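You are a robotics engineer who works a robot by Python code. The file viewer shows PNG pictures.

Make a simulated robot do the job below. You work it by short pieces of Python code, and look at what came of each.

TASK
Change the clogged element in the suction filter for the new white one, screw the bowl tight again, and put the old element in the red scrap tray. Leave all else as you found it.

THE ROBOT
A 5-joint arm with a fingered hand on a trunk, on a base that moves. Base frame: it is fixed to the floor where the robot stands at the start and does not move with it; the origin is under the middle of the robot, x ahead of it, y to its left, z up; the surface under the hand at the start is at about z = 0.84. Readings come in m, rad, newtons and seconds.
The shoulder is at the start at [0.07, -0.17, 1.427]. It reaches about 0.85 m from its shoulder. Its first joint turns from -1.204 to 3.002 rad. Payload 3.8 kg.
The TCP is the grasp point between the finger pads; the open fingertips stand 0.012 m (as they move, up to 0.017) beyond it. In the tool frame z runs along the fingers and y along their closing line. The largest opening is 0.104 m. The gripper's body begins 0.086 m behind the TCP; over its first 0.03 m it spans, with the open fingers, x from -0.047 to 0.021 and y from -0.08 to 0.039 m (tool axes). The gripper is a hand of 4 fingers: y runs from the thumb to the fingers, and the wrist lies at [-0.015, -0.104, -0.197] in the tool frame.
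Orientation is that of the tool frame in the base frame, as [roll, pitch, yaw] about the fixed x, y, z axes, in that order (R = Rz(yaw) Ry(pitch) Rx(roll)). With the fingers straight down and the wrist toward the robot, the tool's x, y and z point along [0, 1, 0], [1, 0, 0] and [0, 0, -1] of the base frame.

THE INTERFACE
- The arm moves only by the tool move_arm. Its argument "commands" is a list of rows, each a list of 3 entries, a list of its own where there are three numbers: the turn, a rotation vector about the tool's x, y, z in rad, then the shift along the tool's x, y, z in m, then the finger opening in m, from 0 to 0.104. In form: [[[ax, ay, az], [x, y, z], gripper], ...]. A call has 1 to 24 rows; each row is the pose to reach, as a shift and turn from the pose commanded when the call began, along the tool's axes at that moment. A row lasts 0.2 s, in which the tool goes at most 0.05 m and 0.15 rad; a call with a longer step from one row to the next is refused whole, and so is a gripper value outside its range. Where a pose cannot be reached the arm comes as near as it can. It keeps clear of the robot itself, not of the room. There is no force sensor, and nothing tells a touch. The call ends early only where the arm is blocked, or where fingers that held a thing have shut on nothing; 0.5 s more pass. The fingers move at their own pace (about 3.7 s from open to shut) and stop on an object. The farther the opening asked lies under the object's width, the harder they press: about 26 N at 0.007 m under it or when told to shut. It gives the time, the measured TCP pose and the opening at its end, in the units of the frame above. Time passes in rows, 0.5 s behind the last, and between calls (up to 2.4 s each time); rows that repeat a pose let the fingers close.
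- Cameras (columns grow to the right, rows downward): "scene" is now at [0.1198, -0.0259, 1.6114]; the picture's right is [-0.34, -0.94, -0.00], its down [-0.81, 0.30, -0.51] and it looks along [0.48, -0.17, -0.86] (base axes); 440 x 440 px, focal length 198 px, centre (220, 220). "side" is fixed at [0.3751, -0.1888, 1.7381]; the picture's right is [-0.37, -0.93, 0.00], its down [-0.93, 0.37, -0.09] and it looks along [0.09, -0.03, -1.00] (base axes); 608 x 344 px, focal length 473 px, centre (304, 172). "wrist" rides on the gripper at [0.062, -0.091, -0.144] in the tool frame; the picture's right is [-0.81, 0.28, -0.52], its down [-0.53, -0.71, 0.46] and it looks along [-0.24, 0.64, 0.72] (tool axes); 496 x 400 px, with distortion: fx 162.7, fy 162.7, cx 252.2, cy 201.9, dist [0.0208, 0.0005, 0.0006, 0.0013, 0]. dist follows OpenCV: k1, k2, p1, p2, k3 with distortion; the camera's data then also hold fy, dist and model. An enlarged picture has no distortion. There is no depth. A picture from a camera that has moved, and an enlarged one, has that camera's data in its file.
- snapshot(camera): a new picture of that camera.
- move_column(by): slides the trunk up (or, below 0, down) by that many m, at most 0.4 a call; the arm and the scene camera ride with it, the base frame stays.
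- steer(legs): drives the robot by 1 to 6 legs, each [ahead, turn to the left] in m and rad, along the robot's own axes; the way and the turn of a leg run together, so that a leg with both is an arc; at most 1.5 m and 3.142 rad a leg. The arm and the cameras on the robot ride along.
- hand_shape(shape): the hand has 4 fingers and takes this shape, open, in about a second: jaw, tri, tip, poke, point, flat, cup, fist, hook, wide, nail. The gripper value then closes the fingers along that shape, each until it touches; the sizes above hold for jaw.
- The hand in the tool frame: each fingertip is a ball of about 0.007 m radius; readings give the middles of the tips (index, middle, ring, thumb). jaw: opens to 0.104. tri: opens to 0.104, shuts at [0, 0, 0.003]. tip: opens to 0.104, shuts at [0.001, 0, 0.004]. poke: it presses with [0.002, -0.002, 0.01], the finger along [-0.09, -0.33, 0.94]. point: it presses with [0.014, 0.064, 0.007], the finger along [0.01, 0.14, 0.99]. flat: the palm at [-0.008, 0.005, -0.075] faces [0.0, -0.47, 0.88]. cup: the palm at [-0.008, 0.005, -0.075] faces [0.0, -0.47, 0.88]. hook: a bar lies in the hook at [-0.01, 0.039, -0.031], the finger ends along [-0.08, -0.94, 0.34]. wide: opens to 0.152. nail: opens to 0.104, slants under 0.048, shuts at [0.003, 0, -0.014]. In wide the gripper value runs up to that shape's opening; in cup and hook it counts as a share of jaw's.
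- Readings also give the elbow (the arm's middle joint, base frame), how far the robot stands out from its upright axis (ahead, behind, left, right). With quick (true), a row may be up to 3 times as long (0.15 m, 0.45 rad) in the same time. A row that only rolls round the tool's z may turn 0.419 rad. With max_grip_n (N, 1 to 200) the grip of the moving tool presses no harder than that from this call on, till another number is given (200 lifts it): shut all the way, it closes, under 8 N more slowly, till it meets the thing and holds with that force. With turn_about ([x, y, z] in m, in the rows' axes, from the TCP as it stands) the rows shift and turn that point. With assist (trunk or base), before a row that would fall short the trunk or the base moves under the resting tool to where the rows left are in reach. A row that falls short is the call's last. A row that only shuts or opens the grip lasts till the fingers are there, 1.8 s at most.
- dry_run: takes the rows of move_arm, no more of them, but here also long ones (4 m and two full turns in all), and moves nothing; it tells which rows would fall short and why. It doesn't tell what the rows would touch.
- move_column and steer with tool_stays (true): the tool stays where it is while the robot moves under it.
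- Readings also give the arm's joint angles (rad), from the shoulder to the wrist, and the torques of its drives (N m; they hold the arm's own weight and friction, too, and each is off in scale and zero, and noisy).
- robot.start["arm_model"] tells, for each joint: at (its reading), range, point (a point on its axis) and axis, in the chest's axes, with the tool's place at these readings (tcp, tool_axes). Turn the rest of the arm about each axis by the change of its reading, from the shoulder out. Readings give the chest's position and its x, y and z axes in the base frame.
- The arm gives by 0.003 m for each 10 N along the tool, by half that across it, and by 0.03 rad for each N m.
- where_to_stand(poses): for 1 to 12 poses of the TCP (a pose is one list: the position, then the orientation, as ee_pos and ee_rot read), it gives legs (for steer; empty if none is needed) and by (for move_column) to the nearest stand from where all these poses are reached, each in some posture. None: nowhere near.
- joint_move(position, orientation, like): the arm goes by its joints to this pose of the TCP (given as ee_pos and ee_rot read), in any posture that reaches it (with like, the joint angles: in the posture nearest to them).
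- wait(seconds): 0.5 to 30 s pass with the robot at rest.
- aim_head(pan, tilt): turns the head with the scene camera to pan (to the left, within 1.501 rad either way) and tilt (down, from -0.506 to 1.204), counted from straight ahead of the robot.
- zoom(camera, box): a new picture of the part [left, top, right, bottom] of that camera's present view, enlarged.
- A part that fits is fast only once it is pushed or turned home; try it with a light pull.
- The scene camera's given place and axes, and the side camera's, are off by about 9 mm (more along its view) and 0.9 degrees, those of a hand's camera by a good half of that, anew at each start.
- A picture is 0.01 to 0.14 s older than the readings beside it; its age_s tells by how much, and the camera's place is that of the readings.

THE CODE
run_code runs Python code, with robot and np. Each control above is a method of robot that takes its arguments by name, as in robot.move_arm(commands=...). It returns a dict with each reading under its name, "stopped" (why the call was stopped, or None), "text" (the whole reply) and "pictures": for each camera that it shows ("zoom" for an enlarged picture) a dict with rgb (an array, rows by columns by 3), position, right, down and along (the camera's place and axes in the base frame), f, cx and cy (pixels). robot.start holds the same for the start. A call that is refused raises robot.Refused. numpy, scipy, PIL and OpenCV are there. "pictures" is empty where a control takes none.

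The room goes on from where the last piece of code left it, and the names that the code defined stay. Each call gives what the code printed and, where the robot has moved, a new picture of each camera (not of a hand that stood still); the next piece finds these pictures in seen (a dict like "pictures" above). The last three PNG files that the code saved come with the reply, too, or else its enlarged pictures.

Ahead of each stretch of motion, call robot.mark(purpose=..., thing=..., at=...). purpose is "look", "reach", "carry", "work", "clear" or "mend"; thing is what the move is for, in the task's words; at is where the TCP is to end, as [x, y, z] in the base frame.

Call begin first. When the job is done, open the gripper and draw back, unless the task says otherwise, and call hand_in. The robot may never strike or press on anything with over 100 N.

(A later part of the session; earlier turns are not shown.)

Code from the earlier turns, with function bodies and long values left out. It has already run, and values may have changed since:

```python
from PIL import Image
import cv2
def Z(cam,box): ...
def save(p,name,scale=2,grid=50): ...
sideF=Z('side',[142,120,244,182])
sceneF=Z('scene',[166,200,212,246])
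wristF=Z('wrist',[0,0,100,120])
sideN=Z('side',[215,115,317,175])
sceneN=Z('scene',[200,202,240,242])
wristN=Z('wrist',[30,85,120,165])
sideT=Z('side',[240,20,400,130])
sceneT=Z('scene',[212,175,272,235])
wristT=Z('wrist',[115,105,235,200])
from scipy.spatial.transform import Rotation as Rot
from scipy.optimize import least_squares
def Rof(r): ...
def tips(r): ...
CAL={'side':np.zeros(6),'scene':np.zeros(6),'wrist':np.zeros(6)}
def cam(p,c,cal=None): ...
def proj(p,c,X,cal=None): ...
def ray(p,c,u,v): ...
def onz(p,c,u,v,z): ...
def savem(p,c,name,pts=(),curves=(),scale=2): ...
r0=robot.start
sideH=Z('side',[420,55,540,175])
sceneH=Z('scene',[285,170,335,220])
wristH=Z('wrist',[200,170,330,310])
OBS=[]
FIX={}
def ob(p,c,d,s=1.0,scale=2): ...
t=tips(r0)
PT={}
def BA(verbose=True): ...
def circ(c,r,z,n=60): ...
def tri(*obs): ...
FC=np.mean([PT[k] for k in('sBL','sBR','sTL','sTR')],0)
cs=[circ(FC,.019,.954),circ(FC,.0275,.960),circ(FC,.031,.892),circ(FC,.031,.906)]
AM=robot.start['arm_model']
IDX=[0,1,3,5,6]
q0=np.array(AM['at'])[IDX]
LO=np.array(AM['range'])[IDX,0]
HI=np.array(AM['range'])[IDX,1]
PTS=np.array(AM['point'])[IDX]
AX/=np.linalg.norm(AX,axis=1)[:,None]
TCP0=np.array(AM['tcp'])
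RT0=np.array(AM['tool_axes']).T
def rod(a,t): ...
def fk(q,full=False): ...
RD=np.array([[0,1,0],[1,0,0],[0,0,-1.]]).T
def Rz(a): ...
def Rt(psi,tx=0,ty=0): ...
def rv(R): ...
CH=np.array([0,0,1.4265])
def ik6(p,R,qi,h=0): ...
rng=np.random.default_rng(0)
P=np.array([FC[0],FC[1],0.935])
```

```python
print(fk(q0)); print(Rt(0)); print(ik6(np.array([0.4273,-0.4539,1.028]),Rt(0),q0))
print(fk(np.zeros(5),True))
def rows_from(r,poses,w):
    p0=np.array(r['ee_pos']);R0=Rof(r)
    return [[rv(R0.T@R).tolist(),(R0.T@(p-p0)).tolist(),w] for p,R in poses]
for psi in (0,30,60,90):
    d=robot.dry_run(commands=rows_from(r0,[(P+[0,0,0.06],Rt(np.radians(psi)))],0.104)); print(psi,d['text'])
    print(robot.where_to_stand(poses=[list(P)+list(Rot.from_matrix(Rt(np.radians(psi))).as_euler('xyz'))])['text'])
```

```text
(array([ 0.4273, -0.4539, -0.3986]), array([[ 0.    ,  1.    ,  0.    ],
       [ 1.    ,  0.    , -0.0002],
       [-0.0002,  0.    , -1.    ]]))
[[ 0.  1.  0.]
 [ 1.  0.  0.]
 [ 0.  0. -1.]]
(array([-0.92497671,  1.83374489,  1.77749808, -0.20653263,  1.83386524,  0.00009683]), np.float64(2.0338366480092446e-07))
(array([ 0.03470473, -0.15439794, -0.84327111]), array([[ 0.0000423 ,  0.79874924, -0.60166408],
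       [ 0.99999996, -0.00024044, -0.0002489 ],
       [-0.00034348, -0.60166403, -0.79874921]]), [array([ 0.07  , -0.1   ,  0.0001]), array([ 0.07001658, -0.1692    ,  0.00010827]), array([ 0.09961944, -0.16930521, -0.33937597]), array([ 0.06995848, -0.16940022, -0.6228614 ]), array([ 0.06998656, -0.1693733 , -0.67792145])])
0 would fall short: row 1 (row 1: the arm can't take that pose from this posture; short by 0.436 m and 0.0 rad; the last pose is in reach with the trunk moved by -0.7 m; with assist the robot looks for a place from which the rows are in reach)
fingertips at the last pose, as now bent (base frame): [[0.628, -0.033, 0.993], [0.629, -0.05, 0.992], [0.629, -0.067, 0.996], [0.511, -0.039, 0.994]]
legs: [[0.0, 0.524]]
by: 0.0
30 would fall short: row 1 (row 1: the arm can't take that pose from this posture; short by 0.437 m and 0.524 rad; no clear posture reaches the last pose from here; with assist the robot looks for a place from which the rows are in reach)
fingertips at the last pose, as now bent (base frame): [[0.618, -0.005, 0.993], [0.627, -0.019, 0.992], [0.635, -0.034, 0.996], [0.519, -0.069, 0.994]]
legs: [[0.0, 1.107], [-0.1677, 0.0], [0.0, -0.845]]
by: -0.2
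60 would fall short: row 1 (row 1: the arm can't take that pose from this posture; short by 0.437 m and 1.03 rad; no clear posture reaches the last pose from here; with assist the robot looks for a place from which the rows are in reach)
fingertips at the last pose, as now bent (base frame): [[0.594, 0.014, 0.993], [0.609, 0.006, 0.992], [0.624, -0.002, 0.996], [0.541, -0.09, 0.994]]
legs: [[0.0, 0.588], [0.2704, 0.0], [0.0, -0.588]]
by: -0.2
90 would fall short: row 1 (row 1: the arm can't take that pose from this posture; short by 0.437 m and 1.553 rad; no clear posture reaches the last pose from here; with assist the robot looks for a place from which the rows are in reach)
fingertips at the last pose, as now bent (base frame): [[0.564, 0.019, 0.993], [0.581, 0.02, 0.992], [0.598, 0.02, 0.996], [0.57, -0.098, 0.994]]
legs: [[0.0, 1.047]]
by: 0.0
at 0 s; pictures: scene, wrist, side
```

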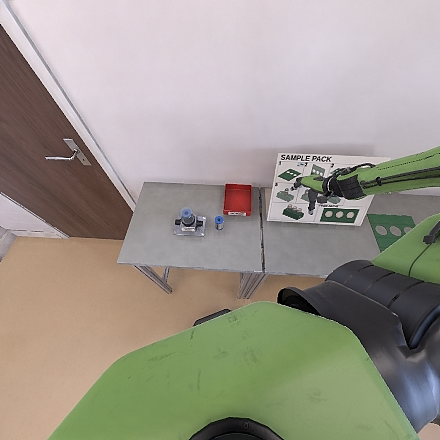

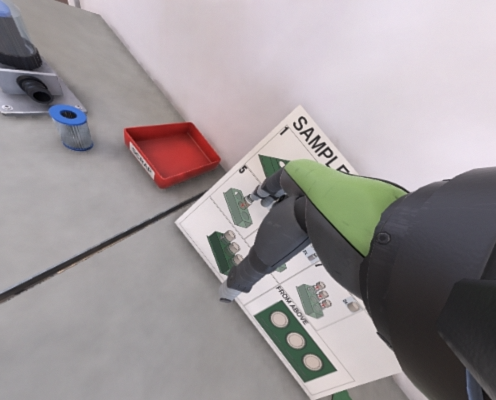

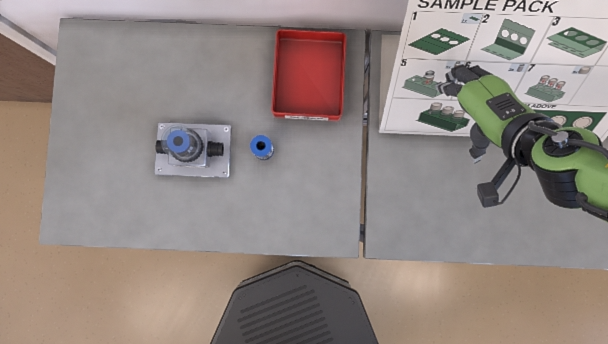

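```python
for sgn in (1,-1):
    d=robot.dry_run(commands=[[[0,0,0],[0,0,sgn*0.01*k],0.104] for k in range(1,25)]); print(sgn,d['text'],{k:v for k,v in d.items() if k not in('text','pictures')})
for sgn in (1,-1):
    d=robot.dry_run(commands=[[[0,0,sgn*0.03*k],[0,0,0],0.104] for k in range(1,25)]); print(sgn,d['text'])
    x=np.r_[q0,0]
    for k in range(1,25,2):
        x,e=ik6(np.array([0.4273,-0.4539,1.028]),Rt(-sgn*0.03*k),x[:5],x[5]); print(k,x.round(3),round(e,4))
```

```text
1 would fall short: row 1, 2, 3, 4, 5, 6, 7, 8, 9, 10, 11, 12, 13, 14, 15, 16, 17, 18, 19, 20, 21, 22, 23, 24 (row 1: the arm can't take that pose from this posture; short by 0.009 m and 0.0 rad; no clear posture reaches the last pose from here; with assist the robot looks for a place from which the rows are in reach)
fingertips at the last pose, as now bent (base frame): [[0.485, -0.448, 0.785], [0.486, -0.465, 0.784], [0.486, -0.482, 0.788], [0.368, -0.454, 0.786]] {'stopped': None, 'would fall short': "row 1, 2, 3, 4, 5, 6, 7, 8, 9, 10, 11, 12, 13, 14, 15, 16, 17, 18, 19, 20, 21, 22, 23, 24 (row 1: the arm can't take that pose from this posture; short by 0.009 m and 0.0 rad; no clear posture reaches the last pose from here; with assist the robot looks for a place from which the rows are in reach)", 'fingertips at the last pose, as now bent (base frame)': [[0.485, -0.448, 0.785], [0.486, -0.465, 0.784], [0.486, -0.482, 0.788], [0.368, -0.454, 0.786]]}
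-1 would fall short: row 1, 2, 3, 4, 5, 6, 7, 8, 9, 10, 11, 12, 13, 14, 15, 16, 17, 18, 19, 20, 21, 22, 23, 24 (row 1: the arm can't take that pose from this posture; short by 0.01 m and 0.0 rad; no clear posture reaches the last pose from here; with assist the robot looks for a place from which the rows are in reach)
fingertips at the last pose, as now bent (base frame): [[0.485, -0.448, 1.265], [0.486, -0.465, 1.264], [0.486, -0.482, 1.268], [0.368, -0.454, 1.266]] {'stopped': None, 'would fall short': "row 1, 2, 3, 4, 5, 6, 7, 8, 9, 10, 11, 12, 13, 14, 15, 16, 17, 18, 19, 20, 21, 22, 23, 24 (row 1: the arm can't take that pose from this posture; short by 0.01 m and 0.0 rad; no clear posture reaches the last pose from here; with assist the robot looks for a place from which the rows are in reach)", 'fingertips at the last pose, as now bent (base frame)': [[0.485, -0.448, 1.265], [0.486, -0.465, 1.264], [0.486, -0.482, 1.268], [0.368, -0.454, 1.266]]}
1 would fall short: row 10, 11, 12, 13, 14, 15, 16, 17, 18, 19, 20, 21, 22, 23, 24 (row 10: the arm can't take that pose from this posture; short by 0.003 m and 0.052 rad; no clear posture reaches the last pose from here; it does with the tool turned by [0.192, -0.175, 0.0] rad about the base axes; with assist the robot looks for a place from which the rows are in reach)
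fingertips at the last pose, as now bent (base frame): [[0.475, -0.488, 1.025], [0.464, -0.501, 1.024], [0.453, -0.514, 1.028], [0.383, -0.415, 1.026]]
1 [-0.93   1.84   1.787 -0.235  1.864  0.001] 0.0
3 [-0.943  1.855  1.806 -0.291  1.927  0.001] 0.0
5 [-0.959  1.874  1.823 -0.346  1.996  0.002] 0.0
7 [-0.979  1.9    1.838 -0.4    2.071  0.004] 0.0
9 [-1.004  1.93   1.85  -0.452  2.153  0.006] 0.0
11 [-1.035  1.967  1.859 -0.501  2.243  0.008] 0.0
13 [-1.073  2.011  1.863 -0.548  2.341  0.012] 0.0
15 [-1.12   2.063  1.861 -0.592  2.45   0.018] 0.0
17 [-1.152  2.092  1.862 -0.629  2.535  0.023] 0.0024
19 [-1.152  2.085  1.875 -0.662  2.577  0.022] 0.0081
21 [-1.152  2.078  1.887 -0.692  2.618  0.021] 0.0139
23 [-1.152  2.07   1.899 -0.72   2.659  0.019] 0.0198
-1 would fall short: row 8, 9, 10, 11, 12, 13, 14, 15, 16, 17, 18, 19, 20, 21, 22, 23, 24 (row 8: the arm can't take that pose from this posture; short by 0.003 m and 0.052 rad; no clear posture reaches the last pose from here; it does with the tool turned by [-0.175, 0.192, 0.0] rad about the base axes; with assist the robot looks for a place from which the rows are in reach)
fingertips at the last pose, as now bent (base frame): [[0.467, -0.411, 1.025], [0.479, -0.424, 1.024], [0.49, -0.436, 1.028], [0.383, -0.493, 1.026]]
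1 [-0.92   1.829  1.768 -0.178  1.805 -0.   ] 0.0
3 [-0.913  1.822  1.747 -0.12   1.751 -0.002] 0.0
5 [-0.908  1.819  1.726 -0.062  1.7   -0.003] 0.0
7 [-0.904  1.818  1.704 -0.003  1.652 -0.005] 0.0
9 [-0.901  1.82   1.682  0.055  1.606 -0.007] 0.0
11 [-0.9    1.825  1.66   0.114  1.563 -0.009] 0.0
13 [-0.899  1.832  1.638  0.172  1.522 -0.012] 0.0
15 [-0.899  1.841  1.615  0.231  1.483 -0.015] 0.0
17 [-0.9    1.851  1.593  0.289  1.444 -0.018] 0.0
19 [-0.902  1.863  1.57   0.347  1.407 -0.022] 0.0
21 [-0.904  1.876  1.548  0.404  1.371 -0.026] 0.0
23 [-0.907  1.89   1.525  0.461  1.335 -0.03 ] 0.0
at 0 s; pictures: scene, wrist, side
```

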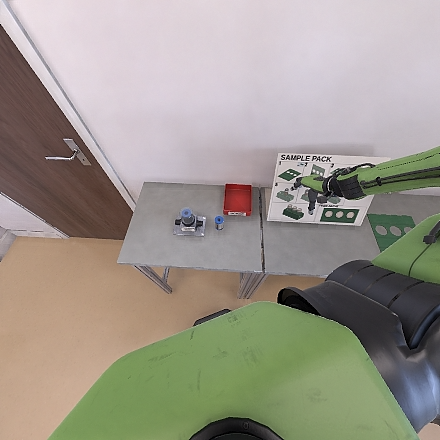

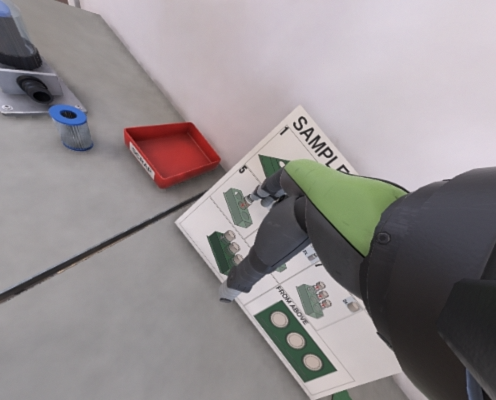

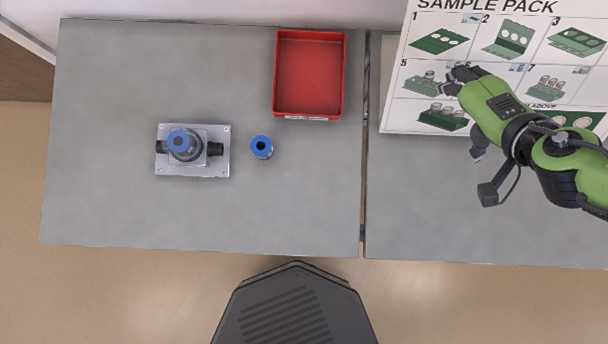

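```python
_,Rzero,J0=fk(np.zeros(5),True); pz=fk(np.zeros(5))[0]
S0=J0[1]; WT=Rzero.T@(J0[3]-pz); AT=RT0.T@AX[4]; print(WT,AT)
U0=J0[2]-J0[1]; F0=J0[3]-J0[2]; LU=np.hypot(U0[0],U0[2]); LF=np.hypot(F0[0],F0[2])
aU=np.arctan2(U0[0],-U0[2]); aF=np.arctan2(F0[0],-F0[2])
def arm3(W,br):
    d=W-S0; L2=(d**2).sum(-1)
    with np.errstate(invalid='ignore'):
        q4=np.arccos((L2-LU**2-LF**2)/(2*LU*LF))+aU-aF
        u=U0[0]+LF*np.sin(aF+q4); v=U0[2]-LF*np.cos(aF+q4)
        q2=np.arcsin(d[...,1]/v)
    if br: q2=np.pi-q2
    q1=np.arctan2(d[...,0],-d[...,2])-np.arctan2(u,-v*np.cos(q2))
    n=np.stack([-np.sin(q2)*np.sin(q1),-np.cos(q2),np.sin(q2)*np.cos(q1)],-1)
    return q1,q2,q4,n
print(arm3(PTS[3],1))
psis=np.radians(np.arange(-180,180,3)); RZ=np.array([Rz(a) for a in psis])
def errs(p,tx,ty,br):
    R=RZ@Rt(0,tx,ty); q1,q2,q4,n=arm3(p+R@WT,br)
    e=np.arcsin((n*(R@AT)).sum(-1))
    ok=(q1>LO[0]+.03)&(q2>0.05)&(q2<HI[1]-.03)&(q4<HI[2]-.03)&(q4>.4)
    return np.where(ok,e,np.nan)
def longest(m):
    best=(0,0);c=0
    for i,b in enumerate(np.r_[m,m]):
        c=c+1 if b else 0
        if c>best[0]: best=(c,i)
    return best
res=[]
for x in np.arange(0.1,0.7,0.02):
  for y in np.arange(-0.7,-0.05,0.02):
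    for z in np.arange(-0.54,-0.15,0.01):
      for br in (0,1):
        e=errs(np.array([x,y,z]),0,0,br); m=np.abs(e)<np.radians(1.0)
        if m.sum()<10: continue
        c,i=longest(m); res.append((c*3,x,y,z,br,(i-c+1)*3-180,i*3-180,np.hypot(x,y),np.degrees(np.arctan2(y,x))))
res.sort(reverse=True); print(np.array(res[:40]).round(2))
```

```text
[-0.01507649 -0.10445008 -0.19725926] [0.00005972 0.60182251 0.79862989]
(np.float64(-0.9238325317801166), np.float64(1.83282480465527), np.float64(1.7776459292151296), array([0.77068188, 0.25904032, 0.58219202]))
[[ 111.      0.28   -0.44   -0.51    0.   -108.      0.      0.52  -57.53]
 [  78.      0.28   -0.46   -0.53    0.   -105.    -30.      0.54  -58.67]
 [  60.      0.26   -0.4    -0.46    0.   -108.    -51.      0.48  -56.98]
 [  54.      0.38   -0.54   -0.53    0.   -150.    -99.      0.66  -54.87]
 [  51.      0.4    -0.54   -0.49    0.   -156.   -108.      0.67  -53.47]
 [  51.      0.38   -0.56   -0.53    0.   -156.   -108.      0.68  -55.84]
 [  51.      0.38   -0.6    -0.21    0.    153.    201.      0.71  -57.65]
 [  48.      0.42   -0.54   -0.43    0.   -162.   -117.      0.68  -52.13]
 [  48.      0.42   -0.56   -0.39    0.   -180.   -135.      0.7   -53.13]
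 [  48.      0.42   -0.56   -0.4     0.   -177.   -132.      0.7   -53.13]
 [  48.      0.42   -0.56   -0.41    0.   -174.   -129.      0.7   -53.13]
 [  48.      0.42   -0.56   -0.42    0.   -171.   -126.      0.7   -53.13]
 [  48.      0.32   -0.48   -0.54    0.   -120.    -75.      0.58  -56.31]
 [  48.      0.28   -0.44   -0.52    0.    -60.    -15.      0.52  -57.53]
 [  48.      0.24   -0.38   -0.43    0.   -102.    -57.      0.45  -57.72]
 [  45.      0.4    -0.52   -0.48    0.   -147.   -105.      0.66  -52.43]
 [  45.      0.4    -0.56   -0.48    0.   -165.   -123.      0.69  -54.46]
 [  45.      0.4    -0.56   -0.49    0.   -159.   -117.      0.69  -54.46]
 [  45.      0.38   -0.56   -0.52    0.   -162.   -120.      0.68  -55.84]
 [  45.      0.3    -0.44   -0.5     0.   -114.    -72.      0.53  -55.71]
 [  45.      0.28   -0.42   -0.48    0.   -108.    -66.      0.5   -56.31]
 [  42.      0.42   -0.52   -0.42    0.   -153.   -114.      0.67  -51.07]
 [  42.      0.42   -0.54   -0.42    0.   -159.   -120.      0.68  -52.13]
 [  42.      0.42   -0.56   -0.29    0.   -177.   -138.      0.7   -53.13]
 [  42.      0.4    -0.5    -0.46    0.   -141.   -102.      0.64  -51.34]
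 [  42.      0.36   -0.28   -0.36    1.     84.    123.      0.46  -37.87]
 [  42.      0.36   -0.52   -0.54    0.   -132.    -93.      0.63  -55.3 ]
 [  42.      0.34   -0.28   -0.38    1.     81.    120.      0.44  -39.47]
 [  42.      0.34   -0.44   -0.47    0.   -126.    -87.      0.56  -52.31]
 [  42.      0.28   -0.34   -0.47    0.    -24.     15.      0.44  -50.53]
 [  42.      0.28   -0.36   -0.48    0.    -24.     15.      0.46  -52.13]
 [  42.      0.28   -0.42   -0.49    0.    -72.    -33.      0.5   -56.31]
 [  39.      0.42   -0.26   -0.31    1.     12.     48.      0.49  -31.76]
 [  39.      0.42   -0.28   -0.33    1.      3.     39.      0.5   -33.69]
 [  39.      0.42   -0.3    -0.29    1.     87.    123.      0.52  -35.54]
 [  39.      0.42   -0.5    -0.28    0.   -159.   -123.      0.65  -49.97]
 [  39.      0.42   -0.5    -0.39    0.   -150.   -114.      0.65  -49.97]
 [  39.      0.42   -0.52   -0.27    0.   -165.   -129.      0.67  -51.07]
 [  39.      0.42   -0.52   -0.41    0.   -153.   -117.      0.67  -51.07]
 [  39.      0.42   -0.54   -0.27    0.   -171.   -135.      0.68  -52.13]]
at 0 s; pictures: none, as the robot has not moved
```

```python
def fkJ(q):
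    R=np.eye(3);t=np.zeros(3);ps=np.zeros((5,3));ax=np.zeros((5,3))
    for i in range(5):
        ps[i]=R@PTS[i]+t; ax[i]=R@AX[i]
        Ri=rod(AX[i],q[i]-q0[i]); t=t+R@(PTS[i]-Ri@PTS[i]); R=R@Ri
    p=R@TCP0+t
    return p,R@RT0,np.r_[np.cross(ax,p-ps).T,ax.T]
def rvf(R):
    v=np.array([R[2,1]-R[1,2],R[0,2]-R[2,0],R[1,0]-R[0,1]])/2; s=np.linalg.norm(v)
    return v*(np.arctan2(s,(np.trace(R)-1)/2)/s) if s>1e-9 else v
def ik5(p,R,q,w=(.06,.06,.06),it=30):
    W=np.r_[1,1,1,w]; q=q.copy()
    for k in range(it):
        pp,RR,J=fkJ(q); e=np.r_[p-pp,rvf(R@RR.T)]; A=J*W[:,None]
        dq=np.linalg.solve(A.T@A+1e-6*np.eye(5),A.T@(W*e)); m=np.abs(dq).max()
        if m>.3: dq*=.3/m
        q=np.clip(q+dq,LO+.02,HI-.02)
        if m<1e-5: break
    pp,RR,J=fkJ(q); return q,np.r_[p-pp,rvf(R@RR.T)]
def zsol(x,y,psi,tx=0,ty=0):
    R=Rt(psi,tx,ty); zs=np.arange(-.75,-.1,.001); W=np.c_[np.full_like(zs,x),np.full_like(zs,y),zs]+R@WT; out=[]
    for br in(0,1):
        q1,q2,q4,n=arm3(W,br); e=n@(R@AT)
        ok=(q1>LO[0])&(q2>0)&(q2<HI[1])&(q4<HI[2])
        i=np.where((e[1:]*e[:-1]<0)&ok[1:])[0]; out+=list(zs[i])
    return out
im=np.full((900,1400,3),255,np.uint8)
cols=[(255,0,0),(255,140,0),(0,160,0),(0,170,200),(0,0,255),(160,0,200),(0,0,0),(120,120,120)]
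for pi_,D in enumerate((0.48,0.52,0.573,0.62)):
    ox,oy=(pi_%2)*700,(pi_//2)*450
    X=lambda a:int(ox+30+(a+180)*1.8); Y=lambda z:int(oy+10+(-0.1-z)*640)
    for a in range(-180,181,60): cv2.line(im,(X(a),Y(-.1)),(X(a),Y(-.75)),(210,)*3); cv2.putText(im,str(a),(X(a)-12,Y(-.75)+14),0,.4,(0,0,0))
    for z in np.arange(-.7,-.09,.1): cv2.line(im,(X(-180),Y(z)),(X(180),Y(z)),(210,)*3); cv2.putText(im,'%.1f'%z,(ox,Y(z)+4),0,.35,(0,0,0))
    cv2.putText(im,'D=%.3f'%D,(ox+40,oy+28),0,.5,(0,0,0))
    for j,b in enumerate((-30,-36,-42,-47,-52,-56,-60,-66)):
        cv2.putText(im,str(b),(ox+130+45*j,oy+28),0,.5,cols[j])
        for a in range(-180,180,2):
            for z in zsol(D*np.cos(np.radians(b)),D*np.sin(np.radians(b)),np.radians(a)): cv2.circle(im,(X(a),Y(z)),1,cols[j],-1)
Image.fromarray(im).save('a.png')
```

```text
at 0 s; pictures: a.png
```

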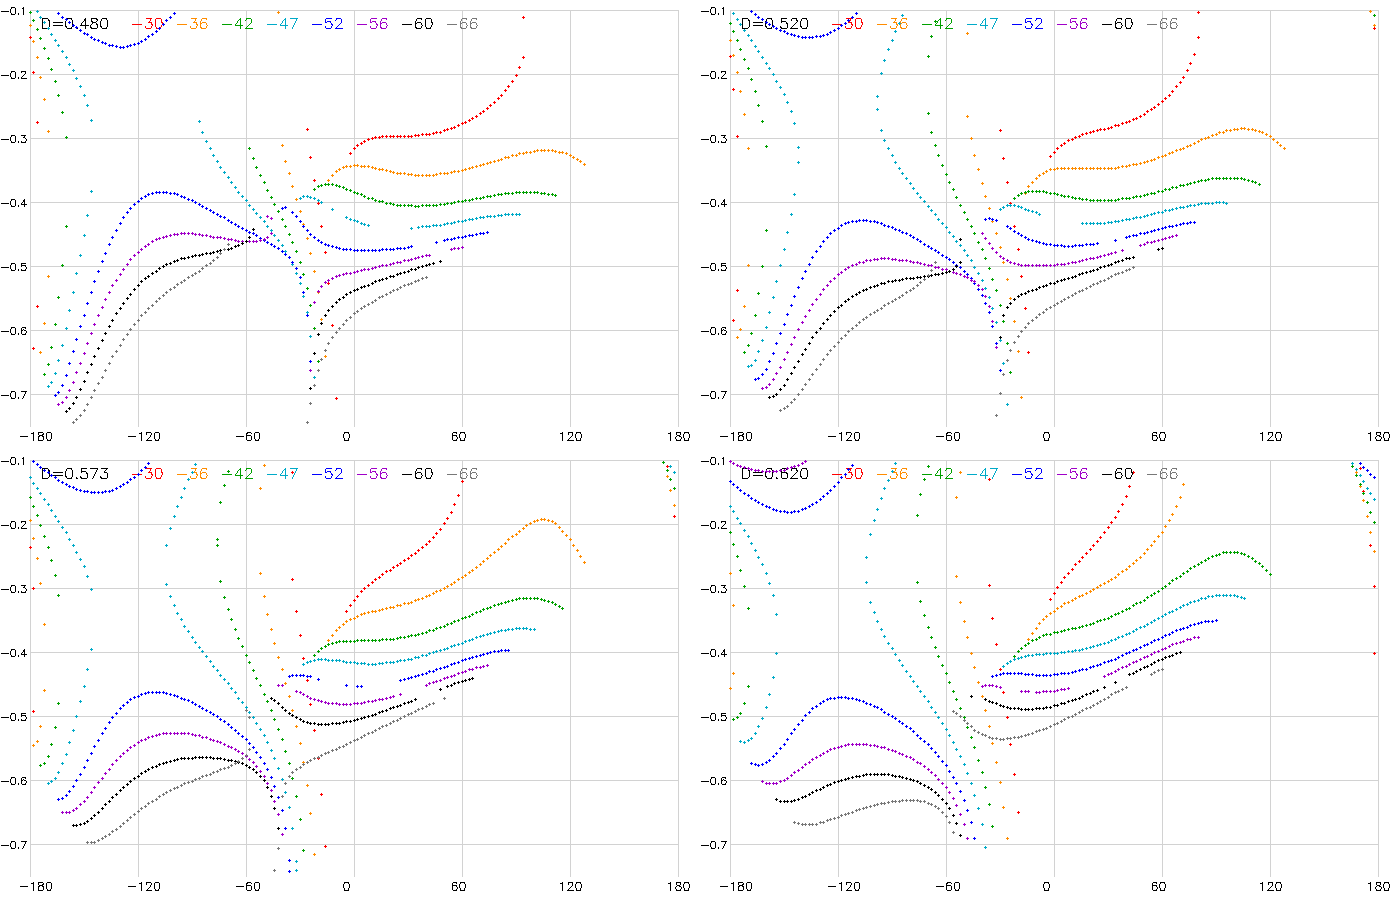

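```python
print('table front',onz(seen['side'],'side',41,243,.846),onz(seen['side'],'side',358,256,.846),'back',onz(seen['side'],'side',61,18,.846),onz(seen['side'],'side',365,30,.846))
def stroke_res(x,L,D,qs,n=9,ret=False):
    b,z,tx,ty,mid=x[:5]; D=D or x[5]
    p=np.array([D*np.cos(b),D*np.sin(b),z]); out=[];Q=[]
    qm,_=ik5(p,Rt(mid,tx,ty),qs)
    for side in (-1,1):
        q=qm
        for a in np.linspace(0,L/2,n//2+1)[(side>0):]:
            q,e=ik5(p,Rt(mid+side*a,tx,ty),q); out.append(e*np.r_[1,1,1,.06,.06,.06]*1000);Q.append(q)
    if ret: return np.array(out),np.array(Q)
    return np.r_[np.concatenate(out),tx*2,ty*2]
import time;t0=time.time()
for D in (0.573,None):
  for L in (90,120,150):
    for b0,z0,m0 in ((-44,-.4,30),(-56,-.48,-10)):
        x0=[np.radians(b0),z0,0,0,np.radians(m0)]+([] if D else [0.52]); lo=[-1.3,-.5,-.25,-.3,-2]+([] if D else [.45]); hi=[-.3,-.2,.25,.3,2]+([] if D else [.65])
        s=least_squares(stroke_res,x0,bounds=(lo,hi),args=(np.radians(L),D,q0),diff_step=1e-3,max_nfev=25)
        o,Q=stroke_res(s.x,np.radians(L),D,q0,ret=True)
        print(D,L,'b,tx,ty,mid',np.degrees(s.x[[0,2,3,4]]).round(1),'z',s.x[1].round(3),s.x[5:].round(3),'max',np.linalg.norm(o,axis=1).max().round(2),Q.min(0).round(2),Q.max(0).round(2))
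print(time.time()-t0)
```

```text
table front [0.51267881 0.28078001 0.846     ] [ 0.27923721 -0.25258129  0.846     ] back [0.90623715 0.11014124 0.846     ] [ 0.67004349 -0.42465664  0.846     ]
0.573 90 b,tx,ty,mid [-45.2  11.6 -17.2  65.6] z -0.41 [] max 2.03 [-1.13  1.97  1.57 -0.49  0.2 ] [-1.    2.15  1.99  0.6   1.57]
0.573 90 b,tx,ty,mid [-56.3  -4.   -4.6 -31.4] z -0.492 [] max 1.5 [-0.86  0.75  1.65 -1.52  1.05] [-0.34  1.28  1.91  0.01  1.57]
0.573 120 b,tx,ty,mid [-40.4   8.1 -17.2  72.1] z -0.368 [] max 5.85 [-1.13  2.03  1.47 -0.66  0.04] [-0.9   2.35  2.11  0.89  1.8 ]
0.573 120 b,tx,ty,mid [-55.9  -3.7  -5.8 -32.9] z -0.483 [] max 3.48 [-0.89  0.69  1.62 -1.76  0.92] [-0.19  1.35  1.95  0.16  1.67]
0.573 150 b,tx,ty,mid [-35.7   6.  -17.2  79.3] z -0.318 [] max 12.61 [-1.13  2.15  1.33 -0.79 -0.14] [-0.8   2.55  2.21  1.2   2.02]
0.573 150 b,tx,ty,mid [-54.5  -1.1 -14.2 -16.7] z -0.465 [] max 6.68 [-0.97  0.65  1.62 -1.92  0.56] [-0.06  1.53  2.    0.31  1.48]
None 90 b,tx,ty,mid [-42.8  11.1   2.9  35.5] z -0.417 [0.469] max 0.35 [-1.13  2.02  1.89 -0.69  0.96] [-1.06  2.24  2.22  0.28  2.29]
None 90 b,tx,ty,mid [-57.5   5.1  -1.6 -30.8] z -0.5 [0.45] max 0.4 [-1.05  0.67  1.99 -1.55  1.07] [-0.6   1.3   2.17 -0.31  1.7 ]
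None 120 b,tx,ty,mid [-41.    6.9  -1.4  46.8] z -0.399 [0.481] max 1.58 [-1.13  1.99  1.78 -0.88  0.59] [-0.99  2.34  2.29  0.56  2.41]
None 120 b,tx,ty,mid [-57.6   5.2  -5.8 -31.1] z -0.499 [0.45] max 0.46 [-1.08  0.59  1.98 -1.8   0.85] [-0.46  1.34  2.17 -0.22  1.77]
None 150 b,tx,ty,mid [-37.4   4.6   0.9  54.4] z -0.371 [0.459] max 3.95 [-1.13  2.02  1.76 -1.07  0.43] [-0.92  2.55  2.42  0.77  2.69]
None 150 b,tx,ty,mid [-56.6   5.8 -10.8 -19.5] z -0.491 [0.45] max 1.0 [-1.13  0.55  1.94 -1.96  0.53] [-0.35  1.49  2.2  -0.02  1.71]
34.72366547584534
at 0 s; pictures: none, as the robot has not moved
```

```python
def ikt(p,R,q,w=(.03,.015,.06),it=40):
    q=q.copy(); W=np.eye(6); W[3:,3:]=np.diag(w)@R.T
    for k in range(it):
        pp,RR,J=fkJ(q); e=np.r_[p-pp,rvf(R@RR.T)]; A=W@J
        dq=np.linalg.solve(A.T@A+1e-7*np.eye(5),A.T@(W@e)); m=np.abs(dq).max()
        if m>.2: dq*=.2/m
        q=np.clip(q+dq,LO+.02,HI-.02)
        if m<1e-5: break
    pp,RR,J=fkJ(q); return q,np.r_[p-pp,R.T@rvf(R@RR.T)]
def stroke_res(x,L,D,qs,n=9,ret=False):
    b,z,tx,ty,mid=x[:5]
    p=np.array([D*np.cos(b),D*np.sin(b),z]); out=[];Q=[]
    qm,_=ikt(p,Rt(mid,tx,ty),qs)
    for side in (-1,1):
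        q=qm
        for a in np.linspace(0,L/2,n//2+1)[(side>0):]:
            q,e=ikt(p,Rt(mid+side*a,tx,ty),q); out.append(e);Q.append(q)
        if side<0: out.reverse();Q.reverse()
    out=np.array(out)
    if ret: return out,np.array(Q)
    return np.r_[(out*np.r_[1,1,1,.03,.015,.06]*1000).ravel(),tx*6,ty*6]
for D in (0.573,0.53):
  for L in (90,120):
    for b0,z0,m0 in ((-47,-.42,10),(-56,-.48,-30)):
        x0=[np.radians(b0),z0,0,0,np.radians(m0)]; lo=[-1.3,-.5,-.25,-.3,-2]; hi=[-.3,-.2,.25,.3,2]
        s=least_squares(stroke_res,x0,bounds=(lo,hi),args=(np.radians(L),D,q0),diff_step=1e-3,max_nfev=25)
        o,Q=stroke_res(s.x,np.radians(L),D,q0,ret=True)
        print(D,L,'b,tx,ty,mid',np.degrees(s.x[[0,2,3,4]]).round(1),'z',s.x[1].round(3),'maxpos',(np.abs(o[:,:3]).max(0)*1000).round(2),'rot',np.degrees(np.abs(o[:,3:]).max(0)).round(1),Q.min(0).round(2),Q.max(0).round(2))
```

```text
0.573 90 b,tx,ty,mid [-47.4   1.2  -4.3   8.8] z -0.417 maxpos [0.47 0.19 0.6 ] rot [2.9 7.8 0.3] [-1.13  1.72  1.74 -0.86  0.92] [-0.92  2.01  2.06  0.2   2.58]
0.573 90 b,tx,ty,mid [-55.9  -3.8  -0.  -30.4] z -0.486 maxpos [0.15 0.02 0.19] rot [1.5 4.2 0.2] [-0.87  0.79  1.64 -1.45  1.07] [-0.4   1.31  1.93  0.04  1.66]
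0.573 120 b,tx,ty,mid [-48.3   0.6  -0.1  12.1] z -0.414 maxpos [2.54 6.65 3.33] rot [ 7.  23.8  1.4] [-1.13  1.67  1.61 -0.93  0.75] [-0.9   1.95  2.09  0.47  2.75]
0.573 120 b,tx,ty,mid [-56.5  -3.3  -0.7 -37.8] z -0.487 maxpos [0.2  0.03 0.27] rot [2.1 6.7 0.2] [-0.89  0.7   1.62 -1.73  0.95] [-0.23  1.33  1.93  0.11  1.82]
0.53 90 b,tx,ty,mid [-44.3   4.3  -5.4  23.8] z -0.41 maxpos [0.33 0.2  0.48] rot [2.3 4.2 0.2] [-1.13  1.83  1.82 -0.85  0.86] [-0.95  2.1   2.17  0.24  2.41]
0.53 90 b,tx,ty,mid [-55.7  -1.    0.7 -38.7] z -0.495 maxpos [0.05 0.02 0.05] rot [0.8 0.4 0. ] [-0.92  0.71  1.79 -1.58  1.21] [-0.41  1.29  2.01 -0.14  1.76]
0.53 120 b,tx,ty,mid [-44.1   6.1 -10.8  46.6] z -0.409 maxpos [0.26 0.16 0.38] rot [3.6 4.6 0.2] [-1.13  1.86  1.66 -0.85  0.38] [-0.96  2.18  2.17  0.59  2.28]
0.53 120 b,tx,ty,mid [-55.6  -0.9  -0.5 -42.7] z -0.49 maxpos [0.1  0.03 0.13] rot [1.3 2.  0.1] [-0.94  0.63  1.76 -1.84  1.08] [-0.26  1.34  2.03 -0.03  1.89]
at 0 s; pictures: none, as the robot has not moved
```

```python
pA=Z('scene',[100,230,300,340]); save(pA,'a.png')
pB=Z('side',[190,220,420,344]); save(pB,'b.png')
sp=robot.start['pictures']
print('poster top',tri((sp['wrist'],'wrist',600,208),(sp['scene'],'scene',556,306)))
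tr=[tri((sideT,'side',*a),(sceneT,'scene',*b),(wristT,'wrist',*c)) for a,b,c in (((342,66),(203,130),(628,143)),((766,86),(579,151),(872,450)),((741,596),(577,539),(398,612)),((310,578),(170,512),(82,200)))]
print('tray',np.round(tr,3)); TRAY=np.mean(tr,0); print(TRAY)
for z in (0.15,0.3): print([ (np.hypot(*onz(sp['side'],'side',u,v,z)[:2]).round(3),onz(sp['side'],'side',u,v,z)[:2].round(2)) for u,v in ((297,261),(358,291),(380,343),(234,290))])
th=np.radians(45.7); B=0.071*np.array([np.cos(th),np.sin(th),0])+CH
for nm,pw in (('filter',np.r_[FC[:2],.938]),('filter up',np.r_[FC[:2],1.02]),('new',np.r_[PT['new'][:2],.892]),('new up',np.r_[PT['new'][:2],.99]),('tray',np.r_[TRAY[:2],.895]),('tray up',np.r_[TRAY[:2],.99]),('parkF',np.array([.46,-.01,.89])),('parkB',np.array([.67,-.11,.89])),('parkR',np.array([.44,-.09,.89]))):
    p=Rz(-th)@(pw-B); out=[]
    for a in range(-130,61,10):
        q,e=ikt(p,Rt(np.radians(a)),np.array([-.7,1.0,1.9,-.8,1.4]),w=(.02,.02,.06)); out.append('%d:%.0f'%(a,np.degrees(np.linalg.norm(e[3:]))+1000*np.linalg.norm(e[:3])))
    print(nm,p.round(3),' '.join(out))
```

```text
poster top [ 0.61302638 -0.43474822  1.10357716]
tray [[ 0.715 -0.265  0.884]
 [ 0.663 -0.378  0.885]
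 [ 0.526 -0.315  0.885]
 [ 0.577 -0.202  0.884]]
[ 0.62015585 -0.28985532  0.88453971]
[(np.float64(0.28), array([ 0.26, -0.11])), (np.float64(0.276), array([ 0.1 , -0.26])), (np.float64(0.276), array([-0.08, -0.26])), (np.float64(0.272), array([0.25, 0.12]))]
[(np.float64(0.294), array([ 0.27, -0.12])), (np.float64(0.281), array([ 0.12, -0.25])), (np.float64(0.26), array([-0.04, -0.26])), (np.float64(0.272), array([0.26, 0.09]))]
filter [ 0.3   -0.437 -0.489] -130:28 -120:5 -110:1 -100:0 -90:0 -80:1 -70:1 -60:2 -50:2 -40:2 -30:1 -20:0 -10:1 0:1 10:0 20:3 30:8 40:14 50:20 60:27
filter up [ 0.3   -0.437 -0.407] -130:117 -120:87 -110:57 -100:27 -90:7 -80:8 -70:9 -60:9 -50:20 -40:29 -30:36 -20:31 -10:49 0:54 10:49 20:53 30:63 40:69 50:68 60:72
new [ 0.179 -0.488 -0.535] -130:12 -120:9 -110:7 -100:5 -90:2 -80:0 -70:2 -60:5 -50:8 -40:10 -30:13 -20:18 -10:34 0:13 10:9 20:3 30:2 40:8 50:14 60:27
new up [ 0.179 -0.488 -0.437] -130:59 -120:34 -110:17 -100:15 -90:13 -80:87 -70:141 -60:121 -50:129 -40:136 -30:103 -20:120 -10:136 0:111 10:130 20:137 30:120 40:131 50:129 60:169
tray [ 0.155 -0.646 -0.532] -130:23 -120:21 -110:18 -100:15 -90:10 -80:5 -70:1 -60:3 -50:6 -40:7 -30:7 -20:4 -10:0 0:5 10:10 20:16 30:22 40:28 50:33 60:39
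tray up [ 0.155 -0.646 -0.437] -130:35 -120:34 -110:32 -100:218 -90:196 -80:220 -70:185 -60:204 -50:162 -40:205 -30:171 -20:177 -10:179 0:175 10:217 20:210 30:171 40:206 50:226 60:217
parkF [ 0.243 -0.336 -0.537] -130:18 -120:9 -110:11 -100:12 -90:13 -80:12 -70:12 -60:11 -50:10 -40:8 -30:6 -20:3 -10:1 0:3 10:7 20:12 30:19 40:26 50:34 60:42
parkB [ 0.318 -0.556 -0.537] -130:6 -120:5 -110:5 -100:5 -90:5 -80:6 -70:6 -60:6 -50:7 -40:7 -30:8 -20:10 -10:12 0:16 10:21 20:27 30:34 40:41 50:48 60:54
parkR [ 0.172 -0.378 -0.537] -130:0 -120:2 -110:5 -100:7 -90:8 -80:9 -70:10 -60:11 -50:11 -40:11 -30:11 -20:11 -10:11 0:9 10:7 20:3 30:2 40:8 50:15 60:27
at 0 s; pictures: a.png, b.png
```

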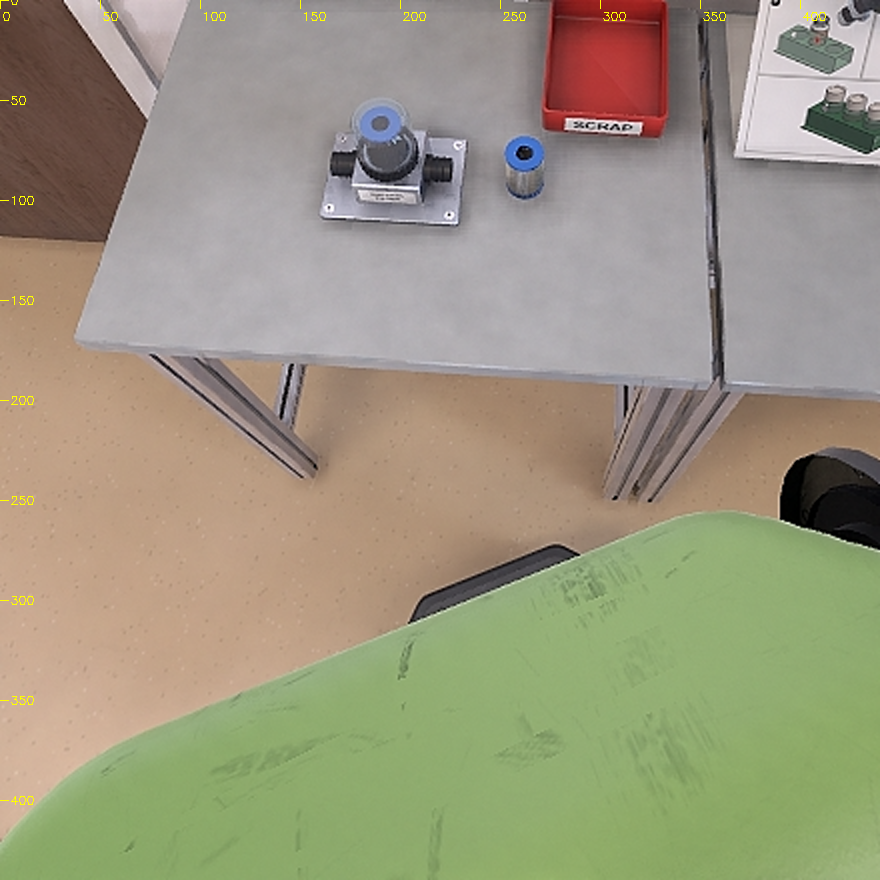

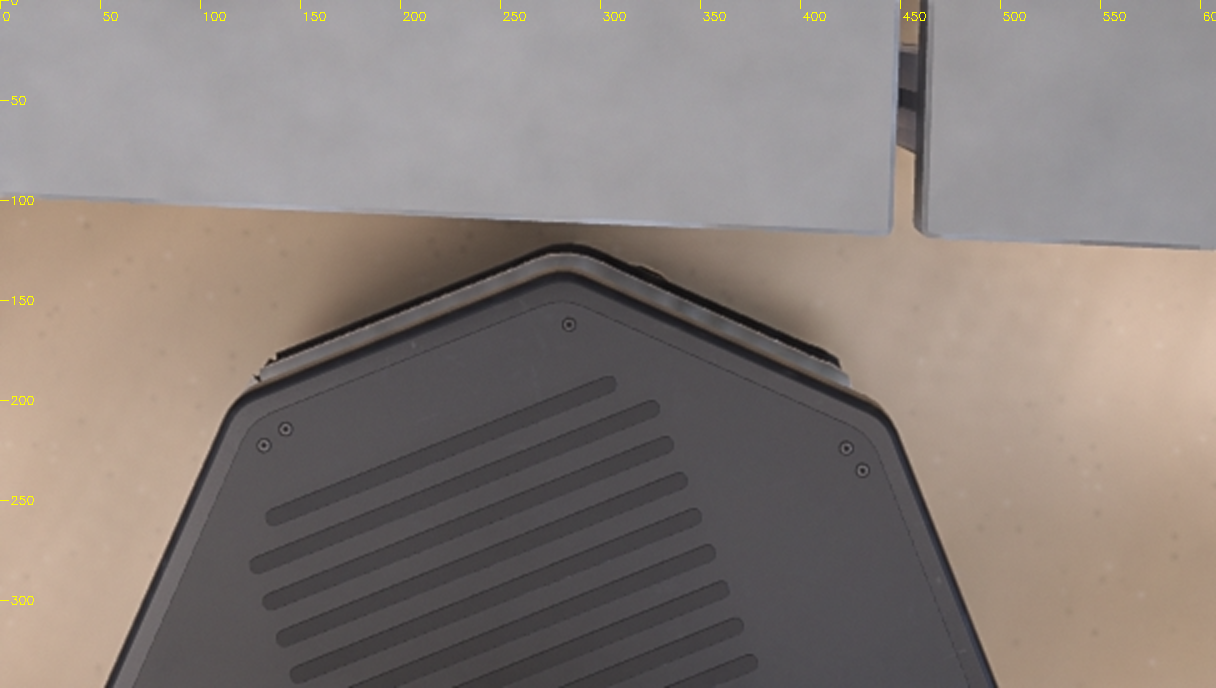

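```python
qs=np.array([-.6,1.0,1.8,-.8,1.4])
for D in (0.573,0.53):
  for L in (100,120):
    for zlo,zhi in ((-.552,-.548),(-.53,-.52),(-.55,-.4)):
        x0=[np.radians(-58),max(zlo,min(zhi,-.5))*.999+.001*(zlo+zhi)/2,0,0,np.radians(-60)]; lo=[-1.4,zlo,-.25,-.3,-2]; hi=[-.3,zhi,.25,.3,2]
        s=least_squares(stroke_res,x0,bounds=(lo,hi),args=(np.radians(L),D,qs),diff_step=1e-3,max_nfev=25)
        o,Q=stroke_res(s.x,np.radians(L),D,qs,ret=True)
        print(D,L,'b,tx,ty,mid',np.degrees(s.x[[0,2,3,4]]).round(1),'z',s.x[1].round(3),'maxpos',(np.abs(o[:,:3]).max(0)*1000).round(2),'rot',np.degrees(np.abs(o[:,3:]).max(0)).round(1),Q.min(0).round(2),Q.max(0).round(2))
def table(xy,zs,A=range(-120,41,10)):
    print('      '+' '.join('%4d'%a for a in A))
    for z in zs:
        out=[]
        for a in A:
            q,e=ikt(np.r_[xy,z],Rt(np.radians(a)),qs,w=(.02,.02,.06)); out.append('%4.0f'%(np.degrees(np.linalg.norm(e[3:]))+1000*np.linalg.norm(e[:3])))
        print('%.2f'%z,' '.join(out))
table([.3,-.437],np.arange(-.43,-.58,-.02)); table([.179,-.488],np.arange(-.45,-.62,-.02)); table([.155,-.646],np.arange(-.45,-.62,-.02))
```

```text
0.573 100 b,tx,ty,mid [-60.7  -2.2   0.3 -69.8] z -0.548 maxpos [0.04 0.03 0.03] rot [1.4 1.2 0. ] [-0.75  0.62  1.54 -1.71  1.24] [-0.18  1.    1.73 -0.3   2.11]
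0.573 100 b,tx,ty,mid [-58.7  -3.    0.  -64.2] z -0.52 maxpos [0.01 0.01 0.01] rot [0.5 0.2 0. ] [-0.8   0.64  1.65 -1.77  1.31] [-0.18  1.12  1.83 -0.28  2.01]
0.573 100 b,tx,ty,mid [-58.5  -3.1   0.1 -63.7] z -0.517 maxpos [0.01 0.01 0.01] rot [0.4 0.2 0. ] [-0.81  0.64  1.66 -1.78  1.31] [-0.18  1.14  1.84 -0.28  2.  ]
0.573 120 b,tx,ty,mid [-60.6  -2.6   0.7 -72.6] z -0.548 maxpos [0.07 0.04 0.06] rot [2.2 2.8 0.1] [-0.75  0.59  1.46 -1.81  1.14] [-0.1   1.    1.72 -0.19  2.26]
0.573 120 b,tx,ty,mid [-58.7  -3.3  -0.3 -66.4] z -0.52 maxpos [0.05 0.03 0.05] rot [1.4 1.2 0. ] [-0.81  0.61  1.56 -1.88  1.2 ] [-0.09  1.13  1.82 -0.17  2.13]
0.573 120 b,tx,ty,mid [-57.5  -3.5   0.1 -64.7] z -0.506 maxpos [0.03 0.01 0.03] rot [0.7 0.5 0. ] [-0.84  0.61  1.6  -1.92  1.26] [-0.07  1.2   1.87 -0.16  2.1 ]
0.53 100 b,tx,ty,mid [-60.6   0.6   1.2 -66.2] z -0.548 maxpos [0.05 0.04 0.04] rot [1.4 1.7 0.1] [-0.82  0.6   1.71 -1.7   1.22] [-0.32  1.    1.84 -0.33  2.15]
0.53 100 b,tx,ty,mid [-58.4  -0.2   0.  -58.3] z -0.52 maxpos [0.02 0.02 0.02] rot [0.6 0.4 0. ] [-0.88  0.62  1.78 -1.76  1.25] [-0.3   1.14  1.93 -0.31  2.01]
0.53 100 b,tx,ty,mid [-57.7  -0.4   0.  -56.6] z -0.513 maxpos [0.01 0.01 0.01] rot [0.3 0.2 0. ] [-0.89  0.63  1.8  -1.77  1.27] [-0.29  1.18  1.96 -0.3   1.98]
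0.53 120 b,tx,ty,mid [-60.5   0.3   3.2 -71.9] z -0.548 maxpos [0.08 0.05 0.08] rot [2.1 3.9 0.1] [-0.83  0.57  1.66 -1.81  1.18] [-0.25  1.01  1.84 -0.23  2.37]
0.53 120 b,tx,ty,mid [-58.4  -0.5   0.2 -61.1] z -0.52 maxpos [0.06 0.04 0.07] rot [1.4 1.5 0.1] [-0.89  0.59  1.74 -1.88  1.16] [-0.22  1.15  1.93 -0.2   2.15]
0.53 120 b,tx,ty,mid [-56.8  -0.7   0.  -57.5] z -0.503 maxpos [0.03 0.02 0.03] rot [0.6 0.5 0. ] [-0.91  0.59  1.78 -1.92  1.21] [-0.2   1.25  1.99 -0.19  2.08]
      -120 -110 -100  -90  -80  -70  -60  -50  -40  -30  -20  -10    0   10   20   30   40
-0.43   62   33    7    5    6    6    7   10   11   21   24   30   37   41   49   51   57
-0.45   41   14    3    3    4    5    5    4    1    9   16   22   28   31   36   40    9
-0.47   22    2    2    2    2    3    3    3    2    0    3    7   14   19    9    4    1
-0.49    4    1    0    0    1    1    2    2    2    1    1    0    1    1    4    9   15
-0.51    0    1    1    1    1    0    0    1    2    2    2    3    5    8   12   17   24
-0.53    1    2    3    3    2    2    1    0    1    2    4    5    8   12   17   23   30
-0.55    2    3    4    4    4    3    2    1    0    2    4    7   10   15   21   27   34
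-0.57    3    5    5    5    5    4    3    2    0    2    5    8   12   17   24   30   38
      -120 -110 -100  -90  -80  -70  -60  -50  -40  -30  -20  -10    0   10   20   30   40
-0.45   24   16   14   11  153  137  138  107  137  128  102  123   91  136  116  123  143
-0.47   15   13   11    9   64  128  145   87  127  122  118  117  123  116  128  129  162
-0.49   13   11    9    6    3   37   68   74  102  110  114  127  132  129  137  156  164
-0.51   11    9    7    5    2    1    5   23   36   62   39  107  119  130   13    7   14
-0.53   10    7    5    3    0    2    5    8   11   13   29   49   15   10    5    1    6
-0.55    8    5    3    1    1    3    5    7    9   10   10   10    7    3    2    8   15
-0.57    6    4    1    0    2    4    5    6    7    8    7    5    2    3    8   15   22
-0.59    4    2    0    2    3    5    6    6    6    6    4    2    2    7   13   20   27
-0.61    3    0    2    3    5    5    6    6    6    4    2    1    5   11   17   24   31
      -120 -110 -100  -90  -80  -70  -60  -50  -40  -30  -20  -10    0   10   20   30   40
-0.45   32   30   65  220  150  216  136  156  183  131  173  158  175  194  217  160  194
-0.47   29   26  130  216  221  170  174  146  161  194  147  169  173  207  213  211   10
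-0.49   26   23  176  166  184  145  137  137  179  168  175  179  171  175    6   11   16
-0.51   23   21   17   18  197  131  123   91  132  140    9    5    0    5   11   16   21
-0.53   21   18   15   10    5    1    3    6    8    7    4    0    5   10   16   22   27
-0.55   19   16   13    9    5    2    1    3    4    3    0    4    9   15   21   27   33
-0.57   16   14   11    8    5    2    0    1    1    0    4    8   13   19   25   32   40
-0.59   14   12    9    7    4    2    1    0    1    3    7   11   17   23   33   39   46
-0.61   12   10    8    5    4    2    1    2    3    6   10   15   21   30   37   43   50
at 0 s; pictures: none, as the robot has not moved
```

```python
th=np.radians(54.7)
for nm,xy,zs in (('filter',FC[:2],np.arange(-.43,-.56,-.02)),('new',PT['new'][:2],np.arange(-.47,-.60,-.02)),('tray',TRAY[:2],np.arange(-.47,-.60,-.02)),('parkF',[.455,-.005],np.arange(-.45,-.60,-.02)),('parkB',[.67,-.115],np.arange(-.45,-.60,-.02)),('parkL',[.60,.09],np.arange(-.45,-.60,-.02))):
    p=(Rz(-th)@np.r_[xy,0])[:2]; print(nm,p.round(3)); table(p,zs)
pr=Rz(-th)@np.r_[FC[:2],-.52]
p00,R00=fk(q0)
def rel(p0,R0,poses,ws): return [[rv(R0.T@R).tolist(),(R0.T@(p-p0)).tolist(),float(w)] for (p,R),w in zip(poses,ws)]
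qa,_=ikt(pr,Rt(np.radians(-6),np.radians(-3.3)),qs)
poses=[fk(q0+(qa-q0)*s) for s in np.linspace(0,1,9)[1:]]; q=qa
for a in np.arange(-16,-137,-10):
    q,e=ikt(pr,Rt(np.radians(a),np.radians(-3.3)),q); poses.append(fk(q)); print(a,q.round(2),np.degrees(e[3:]).round(1))
print(robot.dry_run(commands=rel(p00,R00,poses,[.104]*30))['text'])
```

```text
filter [ 0.298 -0.49 ]
      -120 -110 -100  -90  -80  -70  -60  -50  -40  -30  -20  -10    0   10   20   30   40
-0.43   39   17   10   11   11   11   22   28   36   43   49   54   60   65   62   66   74
-0.45   23    9    9    9    9    9    8   13   18   21   32   40   42   49   51   10    5
-0.47    8    7    7    7    7    7    7    4    0   11   18   23   28   12    7    1    4
-0.49    6    5    5    5    5    6    5    4    2    0    2    4    4    1    4    9   15
-0.51    5    4    4    4    4    4    4    4    3    2    2    2    4    7   12   18   24
-0.53    3    2    2    2    2    2    3    3    3    3    4    5    8   12   17   24   30
-0.55    2    1    1    0    0    1    1    2    3    4    5    8   11   16   22   28   35
new [ 0.17  -0.521]
      -120 -110 -100  -90  -80  -70  -60  -50  -40  -30  -20  -10    0   10   20   30   40
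-0.47   19   17   14   20  171  168  136  143  148  135  138  147  110  112  137  144  170
-0.49   17   15   12    9  137  188  117  108  146  108  138  142  145  158  165  164   16
-0.51   15   12   10    7    3   10   51   82   90   52  109  133  124  132   10    4    7
-0.53   13   10    8    5    2    2    5    9   23   42   61   81   13    8    3    3    8
-0.55   11    8    6    3    1    2    5    7    9   11   11   10    6    2    4   10   16
-0.57    9    6    4    2    1    3    5    6    7    8    7    5    1    4   10   16   23
-0.59    7    5    2    0    2    3    5    6    6    5    4    1    3    9   15   21   28
tray [ 0.122 -0.674]
      -120 -110 -100  -90  -80  -70  -60  -50  -40  -30  -20  -10    0   10   20   30   40
-0.47   32   27  246  229  244  204  179  177  192  198  175  213  166  219  247  185  261
-0.49   29   23  241  186  228  195  164  158  214  206  208  214  217  216   10   15   20
-0.51   26   22   36  258  203  190  118  161  166  172  179    2    4    9   15   20   25
-0.53   23   19   14    9    4    1    5    7    7    5    2    3    8   14   19   25   30
-0.55   21   17   13    9    4    1    2    4    3    1    2    7   12   18   24   31   40
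-0.57   18   15   11    8    4    2    0    1    0    2    6   11   17   23   33   38   45
-0.59   16   13   10    7    4    2    1    1    2    5    9   15   24   31   37   43   50
parkF [ 0.259 -0.374]
      -120 -110 -100  -90  -80  -70  -60  -50  -40  -30  -20  -10    0   10   20   30   40
-0.45   70   38    7    3    2    2    2    1    2    4   11   15   19   23   28   31   45
-0.47   47   18    4    4    4    4    3    3    3    3    5    7    9   15   17   28   11
-0.49   26    4    5    6    5    5    4    4    3    3    3    4    4    4    3    0    5
-0.51    8    6    6    7    7    6    6    5    4    3    2    1    0    2    5   10   16
-0.53    5    7    8    8    8    8    7    6    5    3    1    0    3    6   11   17   24
-0.55    6    8    9    9    9    9    8    7    5    3    1    2    5   10   15   22   29
-0.57    7    9   10   10   10   10    9    8    6    3    1    3    7   12   18   25   32
-0.59    8   10   11   12   12   11   10    8    6    4    0    3    8   14   20   27   35
parkB [ 0.293 -0.613]
      -120 -110 -100  -90  -80  -70  -60  -50  -40  -30  -20  -10    0   10   20   30   40
-0.45   16   17   18   18   18   29   46   38   42   49   56   59    6    0    5   10   15
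-0.47   15   15   16   16   16   13   12   11   14   10    6    3    2    7   12   17   23
-0.49   13   14   14   14   14   12    9    6    3    2    2    4    8   13   19   24   31
-0.51   11   12   12   12   12   11    9    7    6    6    7    9   13   18   24   30   37
-0.53   10   10   10   10   10    9    9    8    7    8   10   13   17   22   28   35   42
-0.55    8    8    8    8    8    8    8    8    8    9   12   15   20   26   32   39   46
-0.57    6    6    6    6    7    7    7    7    9   10   13   17   23   29   35   42   49
-0.59    4    4    4    5    5    5    6    7    9   11   15   19   25   31   38   45   52
parkL [ 0.42  -0.438]
      -120 -110 -100  -90  -80  -70  -60  -50  -40  -30  -20  -10    0   10   20   30   40
-0.45   14    6    5    4    2    0    3    6   10   13   16   18   21   24   29   34   41
-0.47    7    7    6    5    3    1    2    5    8   12   15   18   22   26   31   38   45
-0.49    7    7    7    6    4    2    1    4    7   11   14   18   23   28   34   40   48
-0.51    8    8    8    7    5    3    1    2    6   10   14   18   23   29   35   42   50
-0.53    9    9    9    8    6    4    2    1    5    9   13   18   23   29   36   44   51
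-0.55   10   10   10    9    7    5    3    0    4    8   12   17   23   29   37   44   52
-0.57   11   11   11   10    8    7    4    1    3    7   12   17   23   30   37   44   52
-0.59   12   12   12   11   10    8    5    2    2    6   11   17   23   30   37   44   51
-16 [-0.8   1.12  1.68 -0.31  1.32] [-0.1 -0.   0. ]
-26 [-0.77  1.08  1.74 -0.49  1.41] [-0.6  0.1  0. ]
-36 [-0.73  1.03  1.78 -0.67  1.48] [-0.5  0.2 -0. ]
-46 [-0.67  0.97  1.81 -0.84  1.54] [-0.2  0.1 -0. ]
-56 [-0.61  0.9   1.82 -1.    1.6 ] [-0.1  0.   0. ]
-66 [-0.54  0.84  1.82 -1.16  1.65] [-0.2  0.   0. ]
-76 [-0.46  0.79  1.81 -1.31  1.71] [-0.4 -0.   0. ]
-86 [-0.39  0.74  1.79 -1.45  1.77] [-0.6 -0.   0. ]
-96 [-0.31  0.7   1.75 -1.58  1.85] [-0.6  0.1 -0. ]
-106 [-0.23  0.67  1.69 -1.69  1.93] [-0.3  0.1 -0. ]
-116 [-0.16  0.64  1.63 -1.79  2.03] [ 0.3 -0.2  0. ]
-126 [-0.09  0.61  1.56 -1.88  2.13] [ 1.3 -1.1  0. ]
-136 [-0.03  0.59  1.49 -1.94  2.26] [ 2.4 -2.9  0.1]
every row is in reach
fingertips at the last pose, as now bent (base frame): [[0.26, -0.535, 0.91], [0.248, -0.523, 0.908], [0.236, -0.511, 0.911], [0.34, -0.449, 0.899]]
at 0 s; pictures: scene, wrist, side
```

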